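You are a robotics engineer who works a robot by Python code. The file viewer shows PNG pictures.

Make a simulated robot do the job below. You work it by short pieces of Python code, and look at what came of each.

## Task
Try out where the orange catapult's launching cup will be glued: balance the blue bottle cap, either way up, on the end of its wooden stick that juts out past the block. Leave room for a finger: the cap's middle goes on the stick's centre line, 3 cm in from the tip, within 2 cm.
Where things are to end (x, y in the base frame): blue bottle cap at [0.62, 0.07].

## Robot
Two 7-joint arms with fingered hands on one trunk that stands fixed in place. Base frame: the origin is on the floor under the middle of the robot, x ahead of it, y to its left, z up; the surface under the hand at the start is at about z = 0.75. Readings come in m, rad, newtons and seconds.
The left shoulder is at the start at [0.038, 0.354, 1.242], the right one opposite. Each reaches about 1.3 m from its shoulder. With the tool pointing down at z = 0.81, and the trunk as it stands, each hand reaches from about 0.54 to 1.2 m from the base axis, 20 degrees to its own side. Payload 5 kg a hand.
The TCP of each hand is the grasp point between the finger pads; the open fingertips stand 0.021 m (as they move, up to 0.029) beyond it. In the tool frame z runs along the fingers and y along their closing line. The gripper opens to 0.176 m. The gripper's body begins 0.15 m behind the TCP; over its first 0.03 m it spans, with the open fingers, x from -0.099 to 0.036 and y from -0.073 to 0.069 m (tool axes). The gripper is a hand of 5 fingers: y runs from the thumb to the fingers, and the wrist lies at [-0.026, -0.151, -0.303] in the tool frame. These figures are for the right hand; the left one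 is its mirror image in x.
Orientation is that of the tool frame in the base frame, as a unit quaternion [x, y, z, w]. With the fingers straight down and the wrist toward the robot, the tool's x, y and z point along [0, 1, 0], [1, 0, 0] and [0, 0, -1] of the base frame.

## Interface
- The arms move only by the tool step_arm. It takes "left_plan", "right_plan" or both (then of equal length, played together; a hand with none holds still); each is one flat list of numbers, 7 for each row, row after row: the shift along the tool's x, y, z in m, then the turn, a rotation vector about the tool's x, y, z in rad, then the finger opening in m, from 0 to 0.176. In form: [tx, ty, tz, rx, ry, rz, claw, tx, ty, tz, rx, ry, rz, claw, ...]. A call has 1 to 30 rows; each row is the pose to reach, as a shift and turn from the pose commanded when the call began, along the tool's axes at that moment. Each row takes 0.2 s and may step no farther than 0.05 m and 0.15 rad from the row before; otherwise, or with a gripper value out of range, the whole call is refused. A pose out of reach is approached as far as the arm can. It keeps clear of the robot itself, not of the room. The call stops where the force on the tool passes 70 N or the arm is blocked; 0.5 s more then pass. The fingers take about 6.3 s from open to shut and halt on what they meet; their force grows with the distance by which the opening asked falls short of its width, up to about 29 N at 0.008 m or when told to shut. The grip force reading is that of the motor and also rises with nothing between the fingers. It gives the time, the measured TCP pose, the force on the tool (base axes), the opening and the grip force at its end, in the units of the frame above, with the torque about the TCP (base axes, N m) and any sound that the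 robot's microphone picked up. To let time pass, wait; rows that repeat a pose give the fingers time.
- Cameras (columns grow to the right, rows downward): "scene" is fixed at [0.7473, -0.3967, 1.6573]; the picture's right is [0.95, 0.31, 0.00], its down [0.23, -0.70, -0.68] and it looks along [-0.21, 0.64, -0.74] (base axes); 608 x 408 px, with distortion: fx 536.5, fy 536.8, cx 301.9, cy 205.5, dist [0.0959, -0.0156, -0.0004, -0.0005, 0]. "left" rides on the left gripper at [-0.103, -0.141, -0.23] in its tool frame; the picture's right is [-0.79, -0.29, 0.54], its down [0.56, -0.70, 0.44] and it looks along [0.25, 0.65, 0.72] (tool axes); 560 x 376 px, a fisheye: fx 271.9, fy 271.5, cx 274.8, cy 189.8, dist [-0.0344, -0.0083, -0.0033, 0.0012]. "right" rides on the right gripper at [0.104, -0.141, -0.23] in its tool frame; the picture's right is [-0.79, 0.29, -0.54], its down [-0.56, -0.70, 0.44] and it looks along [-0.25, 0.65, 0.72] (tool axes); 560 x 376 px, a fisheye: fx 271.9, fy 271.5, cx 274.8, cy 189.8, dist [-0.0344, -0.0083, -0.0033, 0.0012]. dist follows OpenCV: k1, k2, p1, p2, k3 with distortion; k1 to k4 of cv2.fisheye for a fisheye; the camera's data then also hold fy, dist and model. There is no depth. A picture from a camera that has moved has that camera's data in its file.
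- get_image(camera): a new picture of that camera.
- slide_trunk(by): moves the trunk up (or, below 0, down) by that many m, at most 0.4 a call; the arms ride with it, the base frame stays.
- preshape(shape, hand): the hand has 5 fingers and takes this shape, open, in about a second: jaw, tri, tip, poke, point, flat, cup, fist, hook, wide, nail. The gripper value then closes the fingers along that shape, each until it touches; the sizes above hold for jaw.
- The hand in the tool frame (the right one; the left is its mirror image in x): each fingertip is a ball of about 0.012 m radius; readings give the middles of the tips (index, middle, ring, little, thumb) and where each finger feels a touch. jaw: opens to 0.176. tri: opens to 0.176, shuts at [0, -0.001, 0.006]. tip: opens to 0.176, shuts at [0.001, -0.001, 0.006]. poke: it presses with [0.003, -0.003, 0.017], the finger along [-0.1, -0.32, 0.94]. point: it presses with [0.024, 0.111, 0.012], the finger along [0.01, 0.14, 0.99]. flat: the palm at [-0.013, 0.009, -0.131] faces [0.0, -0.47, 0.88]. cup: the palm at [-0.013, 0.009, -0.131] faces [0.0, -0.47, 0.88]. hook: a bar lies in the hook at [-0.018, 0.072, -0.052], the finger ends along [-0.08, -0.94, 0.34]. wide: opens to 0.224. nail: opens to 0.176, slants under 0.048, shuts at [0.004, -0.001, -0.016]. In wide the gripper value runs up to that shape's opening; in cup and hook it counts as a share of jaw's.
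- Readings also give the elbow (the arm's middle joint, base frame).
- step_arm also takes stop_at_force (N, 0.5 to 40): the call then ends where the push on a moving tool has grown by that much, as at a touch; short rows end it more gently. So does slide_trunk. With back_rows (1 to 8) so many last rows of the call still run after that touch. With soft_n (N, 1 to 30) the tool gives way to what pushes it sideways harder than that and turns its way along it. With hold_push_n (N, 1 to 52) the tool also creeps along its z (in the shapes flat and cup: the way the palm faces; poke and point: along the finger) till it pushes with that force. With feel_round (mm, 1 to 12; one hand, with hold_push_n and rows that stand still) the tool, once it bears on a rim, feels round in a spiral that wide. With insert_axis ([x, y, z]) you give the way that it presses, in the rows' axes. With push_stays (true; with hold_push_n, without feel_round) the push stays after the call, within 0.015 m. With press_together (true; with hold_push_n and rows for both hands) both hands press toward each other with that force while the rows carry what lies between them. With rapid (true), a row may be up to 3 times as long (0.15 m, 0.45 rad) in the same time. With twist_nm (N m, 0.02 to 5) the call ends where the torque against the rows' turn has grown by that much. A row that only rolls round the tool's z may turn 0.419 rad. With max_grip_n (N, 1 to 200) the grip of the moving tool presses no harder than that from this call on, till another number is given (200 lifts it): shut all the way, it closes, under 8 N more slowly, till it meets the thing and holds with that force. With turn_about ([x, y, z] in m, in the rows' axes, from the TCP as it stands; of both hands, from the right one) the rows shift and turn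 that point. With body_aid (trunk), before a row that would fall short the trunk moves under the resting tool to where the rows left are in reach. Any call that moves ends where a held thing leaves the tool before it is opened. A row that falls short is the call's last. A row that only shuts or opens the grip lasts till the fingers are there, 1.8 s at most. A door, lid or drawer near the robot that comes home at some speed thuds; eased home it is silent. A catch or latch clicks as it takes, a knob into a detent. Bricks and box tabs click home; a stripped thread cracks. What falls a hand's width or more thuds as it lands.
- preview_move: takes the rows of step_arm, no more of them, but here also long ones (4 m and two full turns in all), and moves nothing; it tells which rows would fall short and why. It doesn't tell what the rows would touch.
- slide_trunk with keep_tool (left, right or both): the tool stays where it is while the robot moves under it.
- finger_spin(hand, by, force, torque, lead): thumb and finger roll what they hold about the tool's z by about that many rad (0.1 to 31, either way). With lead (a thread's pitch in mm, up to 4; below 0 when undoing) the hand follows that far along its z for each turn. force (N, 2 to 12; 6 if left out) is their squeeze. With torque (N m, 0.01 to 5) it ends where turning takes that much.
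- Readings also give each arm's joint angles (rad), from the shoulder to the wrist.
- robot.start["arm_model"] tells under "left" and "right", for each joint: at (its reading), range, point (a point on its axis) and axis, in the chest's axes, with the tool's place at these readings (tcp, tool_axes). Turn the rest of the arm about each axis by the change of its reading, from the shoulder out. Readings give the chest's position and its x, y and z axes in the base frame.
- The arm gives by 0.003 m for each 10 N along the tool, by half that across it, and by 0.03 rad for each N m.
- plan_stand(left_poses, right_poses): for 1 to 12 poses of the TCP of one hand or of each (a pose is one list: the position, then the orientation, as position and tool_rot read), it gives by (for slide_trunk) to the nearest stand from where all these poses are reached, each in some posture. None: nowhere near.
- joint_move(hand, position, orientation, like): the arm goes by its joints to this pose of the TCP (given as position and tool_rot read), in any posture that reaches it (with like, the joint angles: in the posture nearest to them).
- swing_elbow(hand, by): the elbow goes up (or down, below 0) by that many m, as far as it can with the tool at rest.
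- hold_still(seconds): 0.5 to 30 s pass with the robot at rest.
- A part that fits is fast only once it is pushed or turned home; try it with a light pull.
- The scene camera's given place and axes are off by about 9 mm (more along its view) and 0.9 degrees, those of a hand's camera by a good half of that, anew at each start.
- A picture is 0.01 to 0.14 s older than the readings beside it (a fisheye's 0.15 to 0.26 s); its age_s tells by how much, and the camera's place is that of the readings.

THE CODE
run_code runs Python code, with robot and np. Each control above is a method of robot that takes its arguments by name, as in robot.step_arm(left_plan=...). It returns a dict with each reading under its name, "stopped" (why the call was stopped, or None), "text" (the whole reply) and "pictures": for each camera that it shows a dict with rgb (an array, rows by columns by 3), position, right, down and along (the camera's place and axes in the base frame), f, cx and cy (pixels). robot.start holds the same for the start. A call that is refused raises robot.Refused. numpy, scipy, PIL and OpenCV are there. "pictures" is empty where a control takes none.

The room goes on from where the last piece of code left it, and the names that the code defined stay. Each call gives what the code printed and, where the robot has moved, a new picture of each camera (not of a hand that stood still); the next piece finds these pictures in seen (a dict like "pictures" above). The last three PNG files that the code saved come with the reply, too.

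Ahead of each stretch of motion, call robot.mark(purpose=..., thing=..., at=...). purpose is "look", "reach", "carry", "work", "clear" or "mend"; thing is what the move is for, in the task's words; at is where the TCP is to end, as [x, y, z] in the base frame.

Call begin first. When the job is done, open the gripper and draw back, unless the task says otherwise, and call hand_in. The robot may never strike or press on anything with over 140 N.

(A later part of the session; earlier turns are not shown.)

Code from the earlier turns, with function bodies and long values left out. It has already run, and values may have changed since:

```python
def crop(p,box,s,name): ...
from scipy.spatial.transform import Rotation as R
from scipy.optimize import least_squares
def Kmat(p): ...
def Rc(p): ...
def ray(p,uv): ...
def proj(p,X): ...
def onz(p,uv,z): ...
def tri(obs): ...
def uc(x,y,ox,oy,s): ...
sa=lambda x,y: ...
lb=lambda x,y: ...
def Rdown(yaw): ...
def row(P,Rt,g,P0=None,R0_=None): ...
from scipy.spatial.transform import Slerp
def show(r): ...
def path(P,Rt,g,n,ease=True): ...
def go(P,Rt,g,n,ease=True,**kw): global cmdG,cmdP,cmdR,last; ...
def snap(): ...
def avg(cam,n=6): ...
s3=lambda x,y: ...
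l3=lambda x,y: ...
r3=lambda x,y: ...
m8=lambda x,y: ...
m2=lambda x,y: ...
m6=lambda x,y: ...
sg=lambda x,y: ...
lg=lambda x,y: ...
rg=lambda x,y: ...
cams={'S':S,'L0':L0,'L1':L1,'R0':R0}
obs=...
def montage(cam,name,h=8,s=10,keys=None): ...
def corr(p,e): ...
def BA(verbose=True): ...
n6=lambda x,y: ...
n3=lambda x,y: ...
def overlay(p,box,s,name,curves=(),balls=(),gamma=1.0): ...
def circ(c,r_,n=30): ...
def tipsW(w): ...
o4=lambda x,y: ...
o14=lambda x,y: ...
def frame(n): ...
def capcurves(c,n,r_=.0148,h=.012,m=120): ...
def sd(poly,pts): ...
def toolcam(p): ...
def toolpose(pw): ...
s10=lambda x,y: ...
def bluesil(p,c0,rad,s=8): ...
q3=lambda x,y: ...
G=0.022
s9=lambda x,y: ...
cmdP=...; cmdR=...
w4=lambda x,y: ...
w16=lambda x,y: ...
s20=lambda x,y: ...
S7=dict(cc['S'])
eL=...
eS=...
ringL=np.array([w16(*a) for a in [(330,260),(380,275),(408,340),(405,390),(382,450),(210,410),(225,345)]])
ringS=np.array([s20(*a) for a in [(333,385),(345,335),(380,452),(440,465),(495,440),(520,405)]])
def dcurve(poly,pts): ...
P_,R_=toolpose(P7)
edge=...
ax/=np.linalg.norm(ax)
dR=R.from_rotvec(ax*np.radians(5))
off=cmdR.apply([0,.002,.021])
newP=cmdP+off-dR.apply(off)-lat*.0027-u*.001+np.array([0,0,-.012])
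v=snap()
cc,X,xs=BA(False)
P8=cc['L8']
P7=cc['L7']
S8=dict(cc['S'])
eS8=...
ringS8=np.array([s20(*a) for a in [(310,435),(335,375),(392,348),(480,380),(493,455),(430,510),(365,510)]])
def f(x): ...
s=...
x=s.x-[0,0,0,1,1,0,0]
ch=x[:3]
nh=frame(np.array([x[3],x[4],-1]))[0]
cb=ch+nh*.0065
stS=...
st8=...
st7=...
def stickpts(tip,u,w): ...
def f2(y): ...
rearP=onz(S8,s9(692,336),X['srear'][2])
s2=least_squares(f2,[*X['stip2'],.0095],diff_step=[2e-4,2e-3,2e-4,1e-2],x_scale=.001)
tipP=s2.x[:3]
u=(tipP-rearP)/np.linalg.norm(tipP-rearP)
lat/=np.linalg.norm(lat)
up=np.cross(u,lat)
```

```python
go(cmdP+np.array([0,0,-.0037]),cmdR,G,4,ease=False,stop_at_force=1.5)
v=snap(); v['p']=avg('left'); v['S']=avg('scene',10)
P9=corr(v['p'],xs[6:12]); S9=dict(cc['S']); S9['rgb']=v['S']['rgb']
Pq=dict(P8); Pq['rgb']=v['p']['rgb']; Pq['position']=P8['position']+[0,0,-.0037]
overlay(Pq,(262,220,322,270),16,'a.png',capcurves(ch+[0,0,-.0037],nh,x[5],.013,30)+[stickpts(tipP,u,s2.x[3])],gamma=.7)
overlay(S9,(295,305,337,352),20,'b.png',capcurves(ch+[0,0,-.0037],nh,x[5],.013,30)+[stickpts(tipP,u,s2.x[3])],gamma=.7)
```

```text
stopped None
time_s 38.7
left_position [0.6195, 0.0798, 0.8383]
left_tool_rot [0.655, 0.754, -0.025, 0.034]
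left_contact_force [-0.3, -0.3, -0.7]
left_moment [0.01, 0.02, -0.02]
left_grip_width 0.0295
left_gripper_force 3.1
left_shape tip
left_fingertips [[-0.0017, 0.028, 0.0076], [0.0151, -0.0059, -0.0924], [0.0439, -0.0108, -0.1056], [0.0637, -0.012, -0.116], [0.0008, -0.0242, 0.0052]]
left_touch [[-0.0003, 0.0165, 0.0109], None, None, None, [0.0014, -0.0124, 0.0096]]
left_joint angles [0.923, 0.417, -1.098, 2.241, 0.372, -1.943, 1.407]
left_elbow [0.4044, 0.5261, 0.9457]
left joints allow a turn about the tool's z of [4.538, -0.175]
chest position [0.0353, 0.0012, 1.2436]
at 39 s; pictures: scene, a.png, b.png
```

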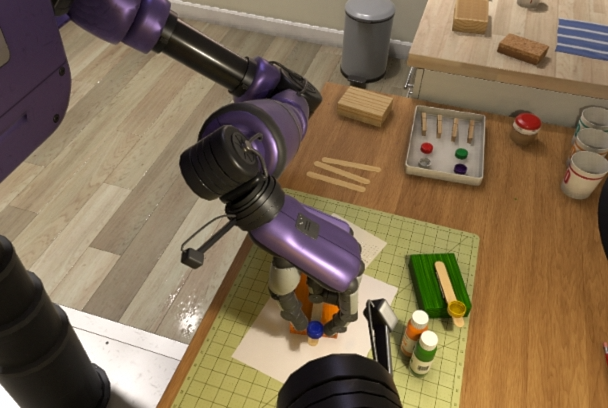

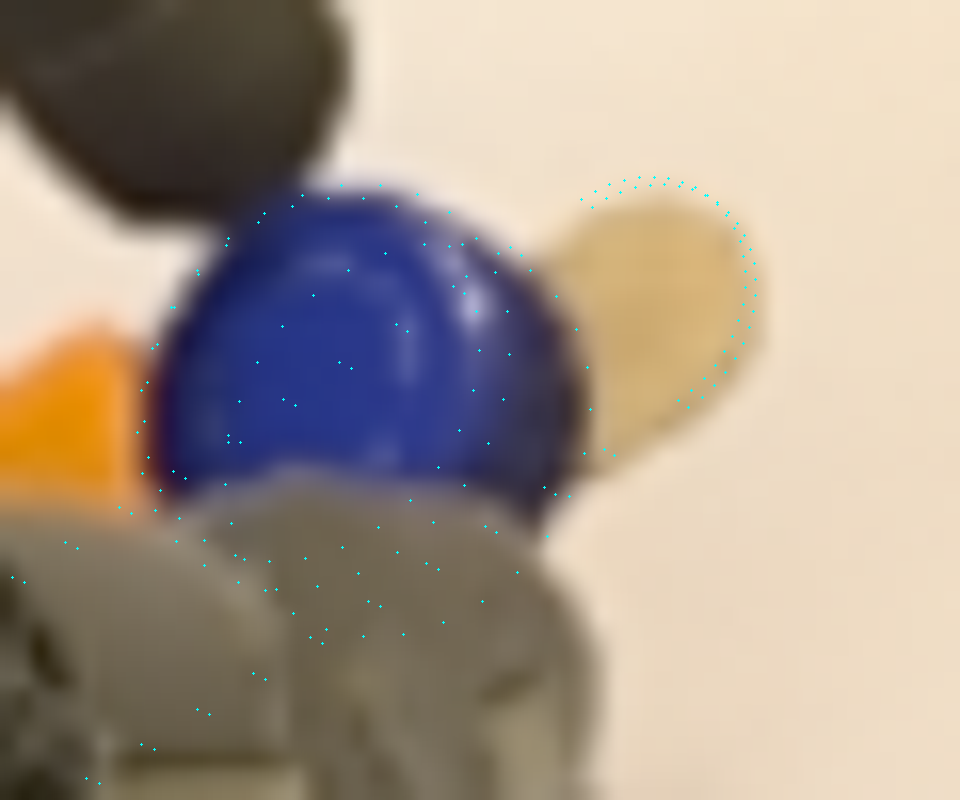

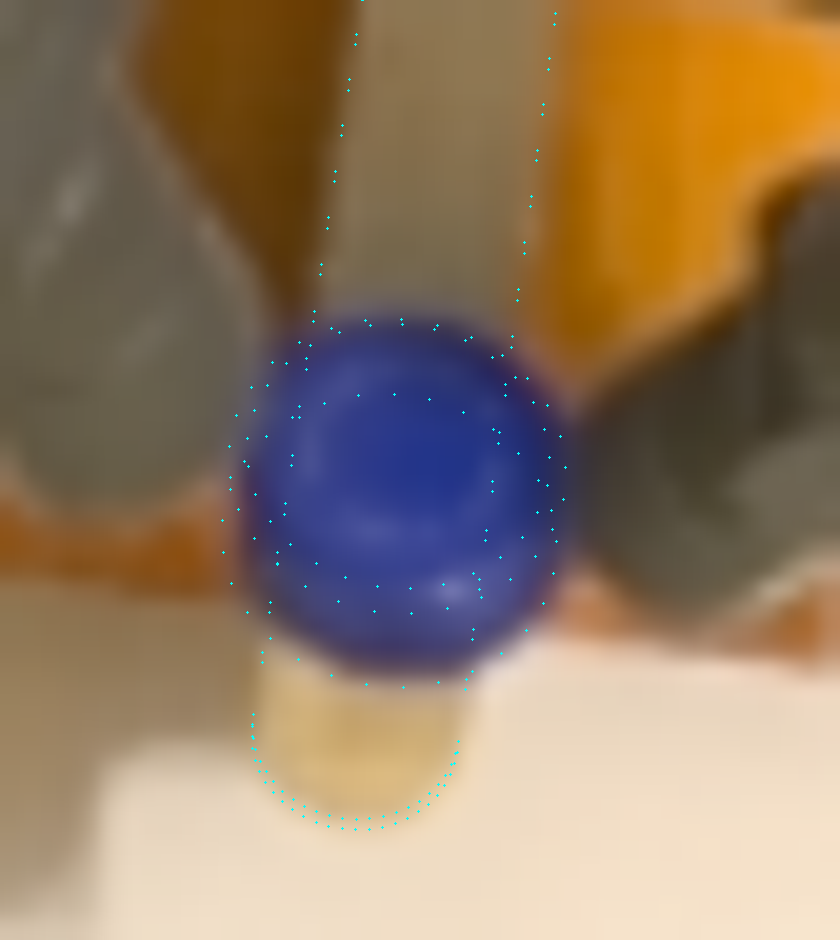

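```python
go(cmdP+np.array([0,0,-.0009])-lat*.0008,cmdR,G,2,ease=False)
robot.mark(purpose='clear',thing='blue bottle cap',at=[0.63,0.22,0.97])
rows=[]
for g in (.033,.039,.054): rows+=[0,0,0,0,0,0,g]
last=robot.step_arm(left_plan=rows); show(last); cmdG=.054
v=snap(); v['p']=avg('left'); v['S']=avg('scene',10)
P9=corr(v['p'],xs[6:12]); S9=dict(cc['S']); S9['rgb']=v['S']['rgb']
overlay(P9,(252,205,332,295),11,'a.png',gamma=.7)
overlay(S9,(295,305,337,352),20,'b.png',capcurves(ch+[0,0,-.0037],nh,x[5],.013,30)+[stickpts(tipP,u,s2.x[3])],gamma=.7)
```

```text
stopped None
time_s 39.2
left_position [0.6177, 0.0787, 0.8363]
left_tool_rot [0.655, 0.754, -0.025, 0.034]
left_contact_force [-0.6, -1.0, -0.5]
left_moment [0.03, 0.01, 0.01]
left_grip_width 0.0295
left_gripper_force 2.3
left_shape tip
left_fingertips [[-0.0017, 0.028, 0.0076], [0.0151, -0.0059, -0.0924], [0.0439, -0.0108, -0.1056], [0.0637, -0.012, -0.116], [0.0008, -0.0242, 0.0052]]
left_touch [[0.0002, 0.0173, 0.0101], None, None, None, [0.0008, -0.0132, 0.0096]]
left_joint angles [0.922, 0.417, -1.1, 2.243, 0.368, -1.943, 1.408]
left_elbow [0.4011, 0.5269, 0.9485]
left joints allow a turn about the tool's z of [4.538, -0.175]
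chest position [0.0353, 0.0013, 1.2436]
stopped None
time_s 40.8
left_position [0.6177, 0.0786, 0.8364]
left_tool_rot [0.655, 0.754, -0.025, 0.034]
left_contact_force [0.7, -1.2, -0.6]
left_mean force [0.26, -0.32, 0.26]
left_moment [0.0, 0.0, 0.04]
left_grip_width 0.0551
left_gripper_force 0.0
left_shape tip
left_fingertips [[-0.0005, 0.0399, 0.007], [0.0154, -0.0068, -0.0834], [0.0436, -0.0124, -0.0963], [0.0623, -0.0139, -0.1081], [-0.0004, -0.0401, 0.0047]]
left_joint angles [0.922, 0.417, -1.1, 2.243, 0.368, -1.943, 1.408]
left_elbow [0.4011, 0.5269, 0.9485]
left joints allow a turn about the tool's z of [4.538, -0.175]
chest position [0.0353, 0.0013, 1.2437]
at 41 s; pictures: scene, left, a.png, b.png
```

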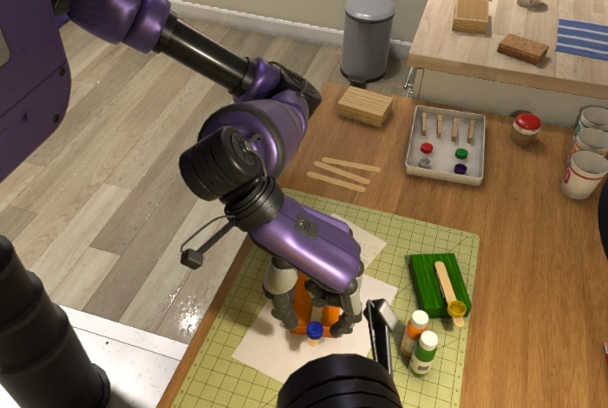

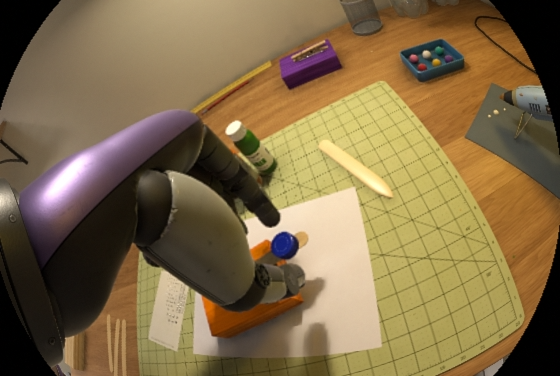

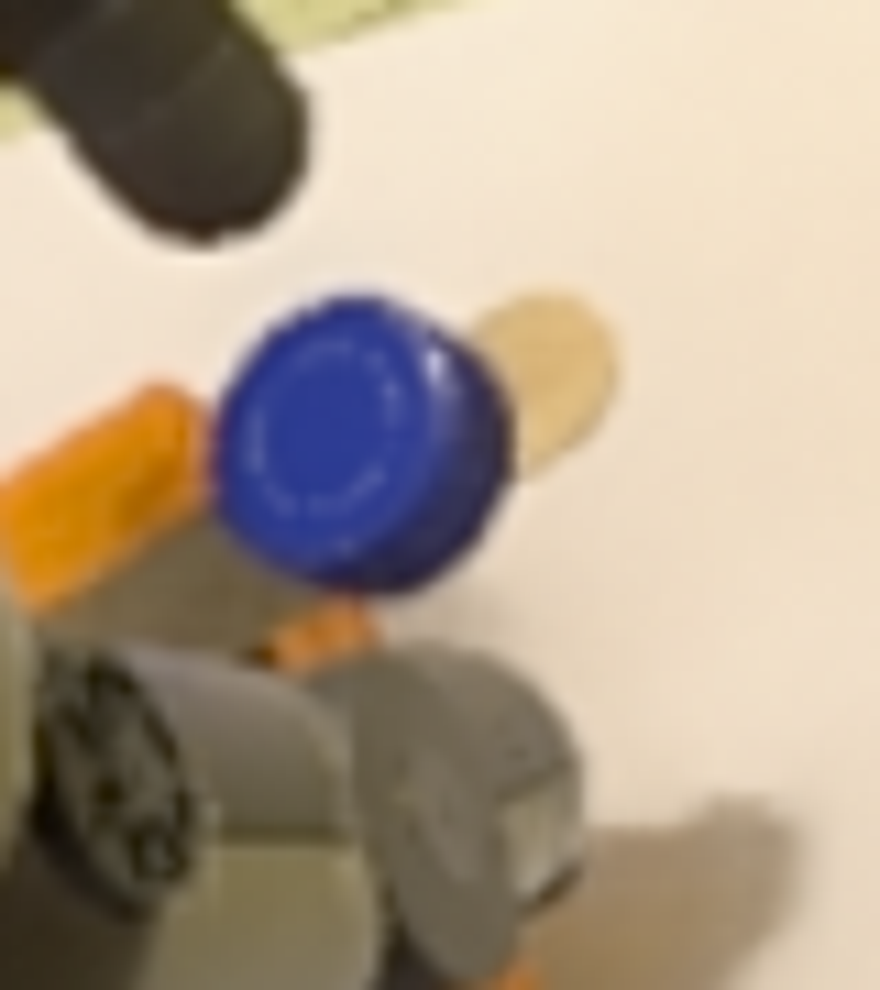

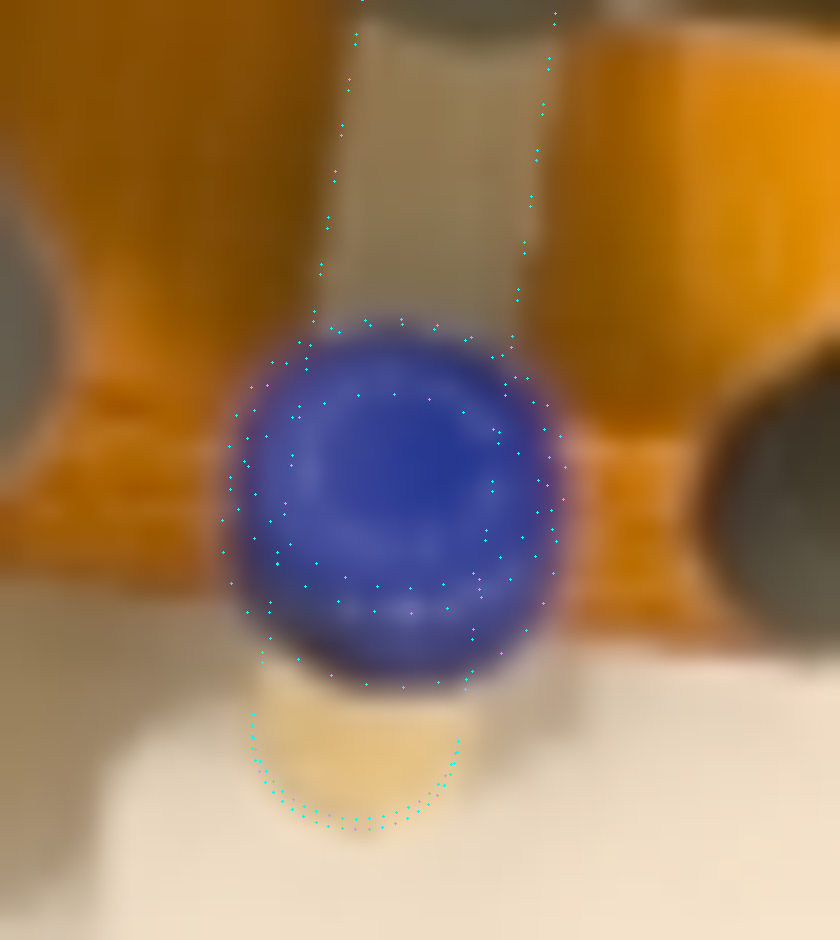

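```python
end=np.array([0.68,0.27,0.98]); Re=Rdown(-30)
robot.mark(purpose='clear',thing='blue bottle cap',at=end.tolist())
ctrl=np.array([cmdP,cmdP+[0,0.008,0.085],[0.635,0.15,0.97],end]); sl=Slerp([0,1],R.concatenate([cmdR,Re]))
rows=[];N=14
for i in range(1,N+1):
    t=i/N; s=0.5*t+0.5*(3*t*t-2*t**3)
    Pp=(1-s)**3*ctrl[0]+3*s*(1-s)**2*ctrl[1]+3*s*s*(1-s)*ctrl[2]+s**3*ctrl[3]
    rows+=row(Pp,sl(min(1,s)),0.054+0.0056*i)
pv=robot.preview_move(left_plan=rows)['text']; print(pv)
if pv.startswith('every row'):
    last=robot.step_arm(left_plan=rows); show(last); cmdP=end; cmdR=Re
    v=snap(); v['p']=avg('left'); v['S']=avg('scene',10)
    Sf=dict(cc['S']); Sf['rgb']=v['S']['rgb']; Pf=corr(v['p'],xs[6:12])
    c0=ch+[0,0,-.0037]; e=bluesil(Sf,c0,13)
    def f(y): return sd(proj(Sf,np.vstack(capcurves(tipP-u*y[0]+lat*(y[1]-.03)+up*.0065,-up,.0146,.013))),e)
    s=least_squares(f,[.028,.03],diff_step=5e-3,x_scale=.001,loss='soft_l1',f_scale=.3)
    print('from tip',s.x[0],'off centre line',s.x[1]-.03,'base',tipP-u*s.x[0]+lat*(s.x[1]-.03)+up*.0065)
    crop(Sf,(270,255,370,360),9,'a.png')
    uv=proj(Pf,c0)[0].astype(int); crop(Pf,(uv[0]-50,uv[1]-35,uv[0]+60,uv[1]+110),7,'b.png')
```

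```text
every row is in reach
left fingertips at the last pose, as now bent (base frame): [[0.715, 0.251, 0.973], [0.681, 0.287, 1.063], [0.691, 0.314, 1.077], [0.699, 0.332, 1.088], [0.645, 0.29, 0.975]]
stopped None
time_s 44.0
left_position [0.6786, 0.2706, 0.9812]
left_tool_rot [0.867, 0.499, 0.0, 0.002]
left_contact_force [0.4, 0.2, -0.1]
left_moment [-0.01, 0.1, 0.02]
left_grip_width 0.1342
left_gripper_force 0.1
left_shape tip
left_fingertips [[-0.0002, 0.0784, 0.0074], [0.0147, -0.0073, -0.082], [0.0436, -0.0124, -0.0963], [0.0623, -0.0139, -0.1081], [0.0008, -0.0799, 0.0063]]
left_joint angles [1.042, 0.869, -0.724, 2.183, 1.096, -1.508, 0.511]
left_elbow [0.3325, 0.7203, 1.0774]
left joints allow a turn about the tool's z of [3.491, -2.618]
chest position [0.0354, 0.0013, 1.2432]
from tip 0.026863632724637498 off centre line 0.0010119699826292884 base [0.6213 0.0782 0.8234]
at 44 s; pictures: scene, left, a.png, b.png
```

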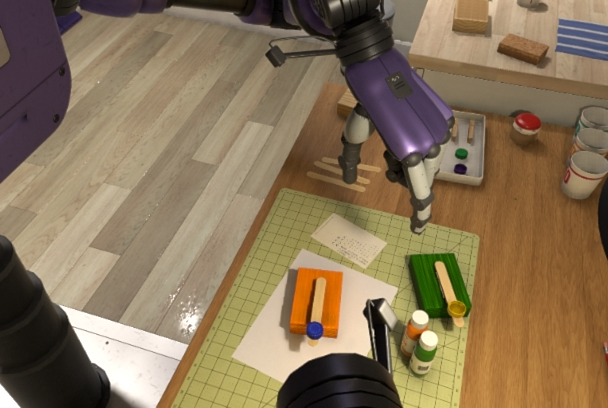

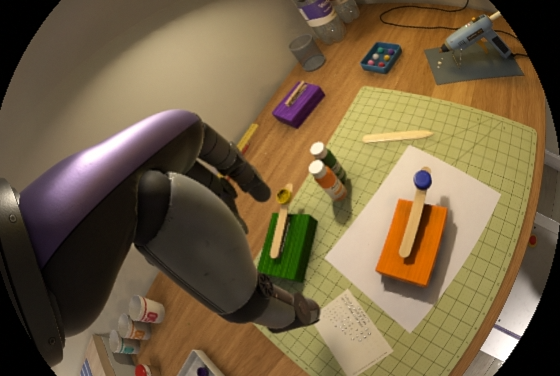

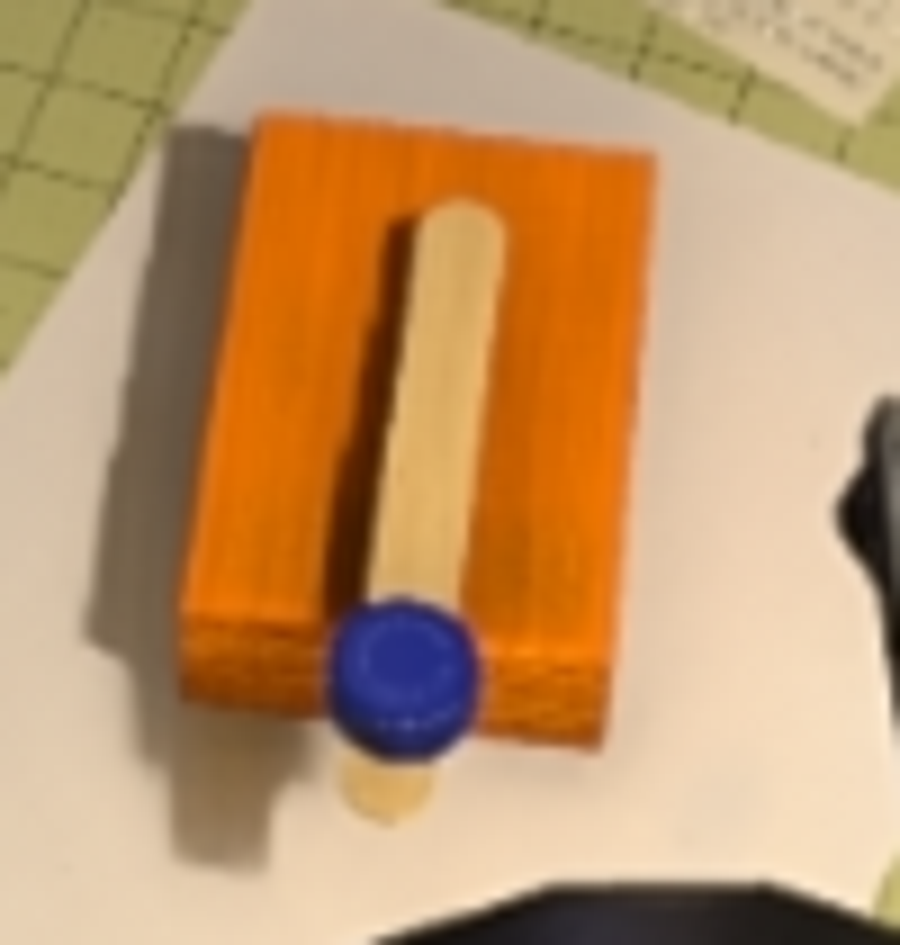

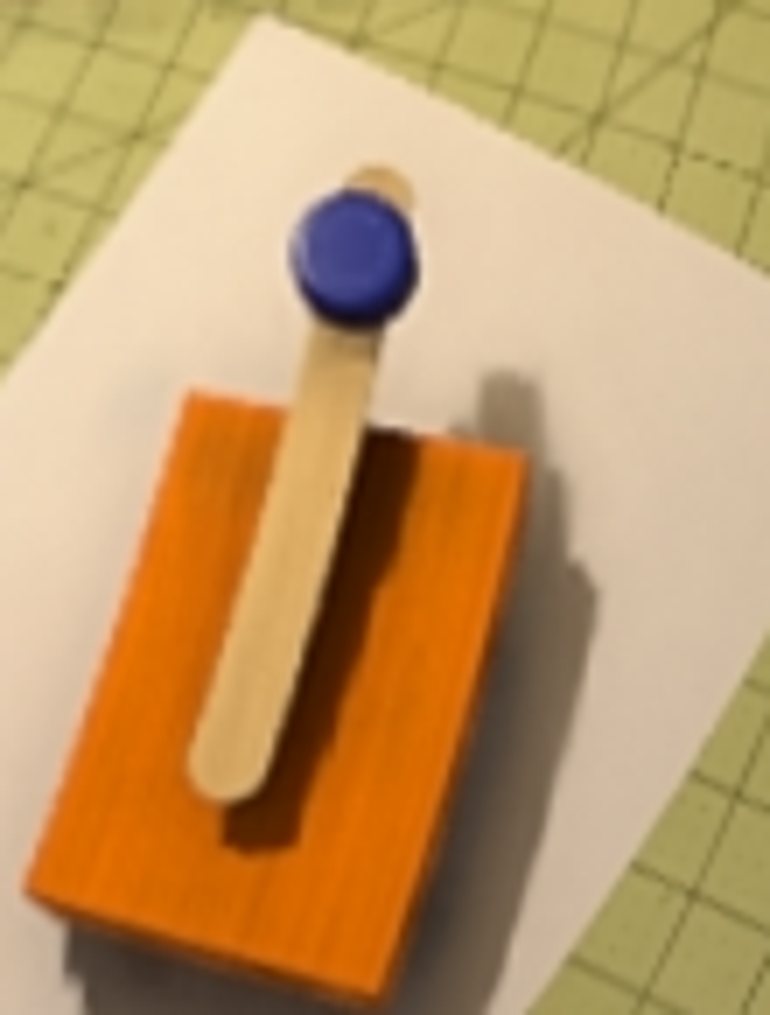

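Request:
hand_in()

```text
Handed in.
```

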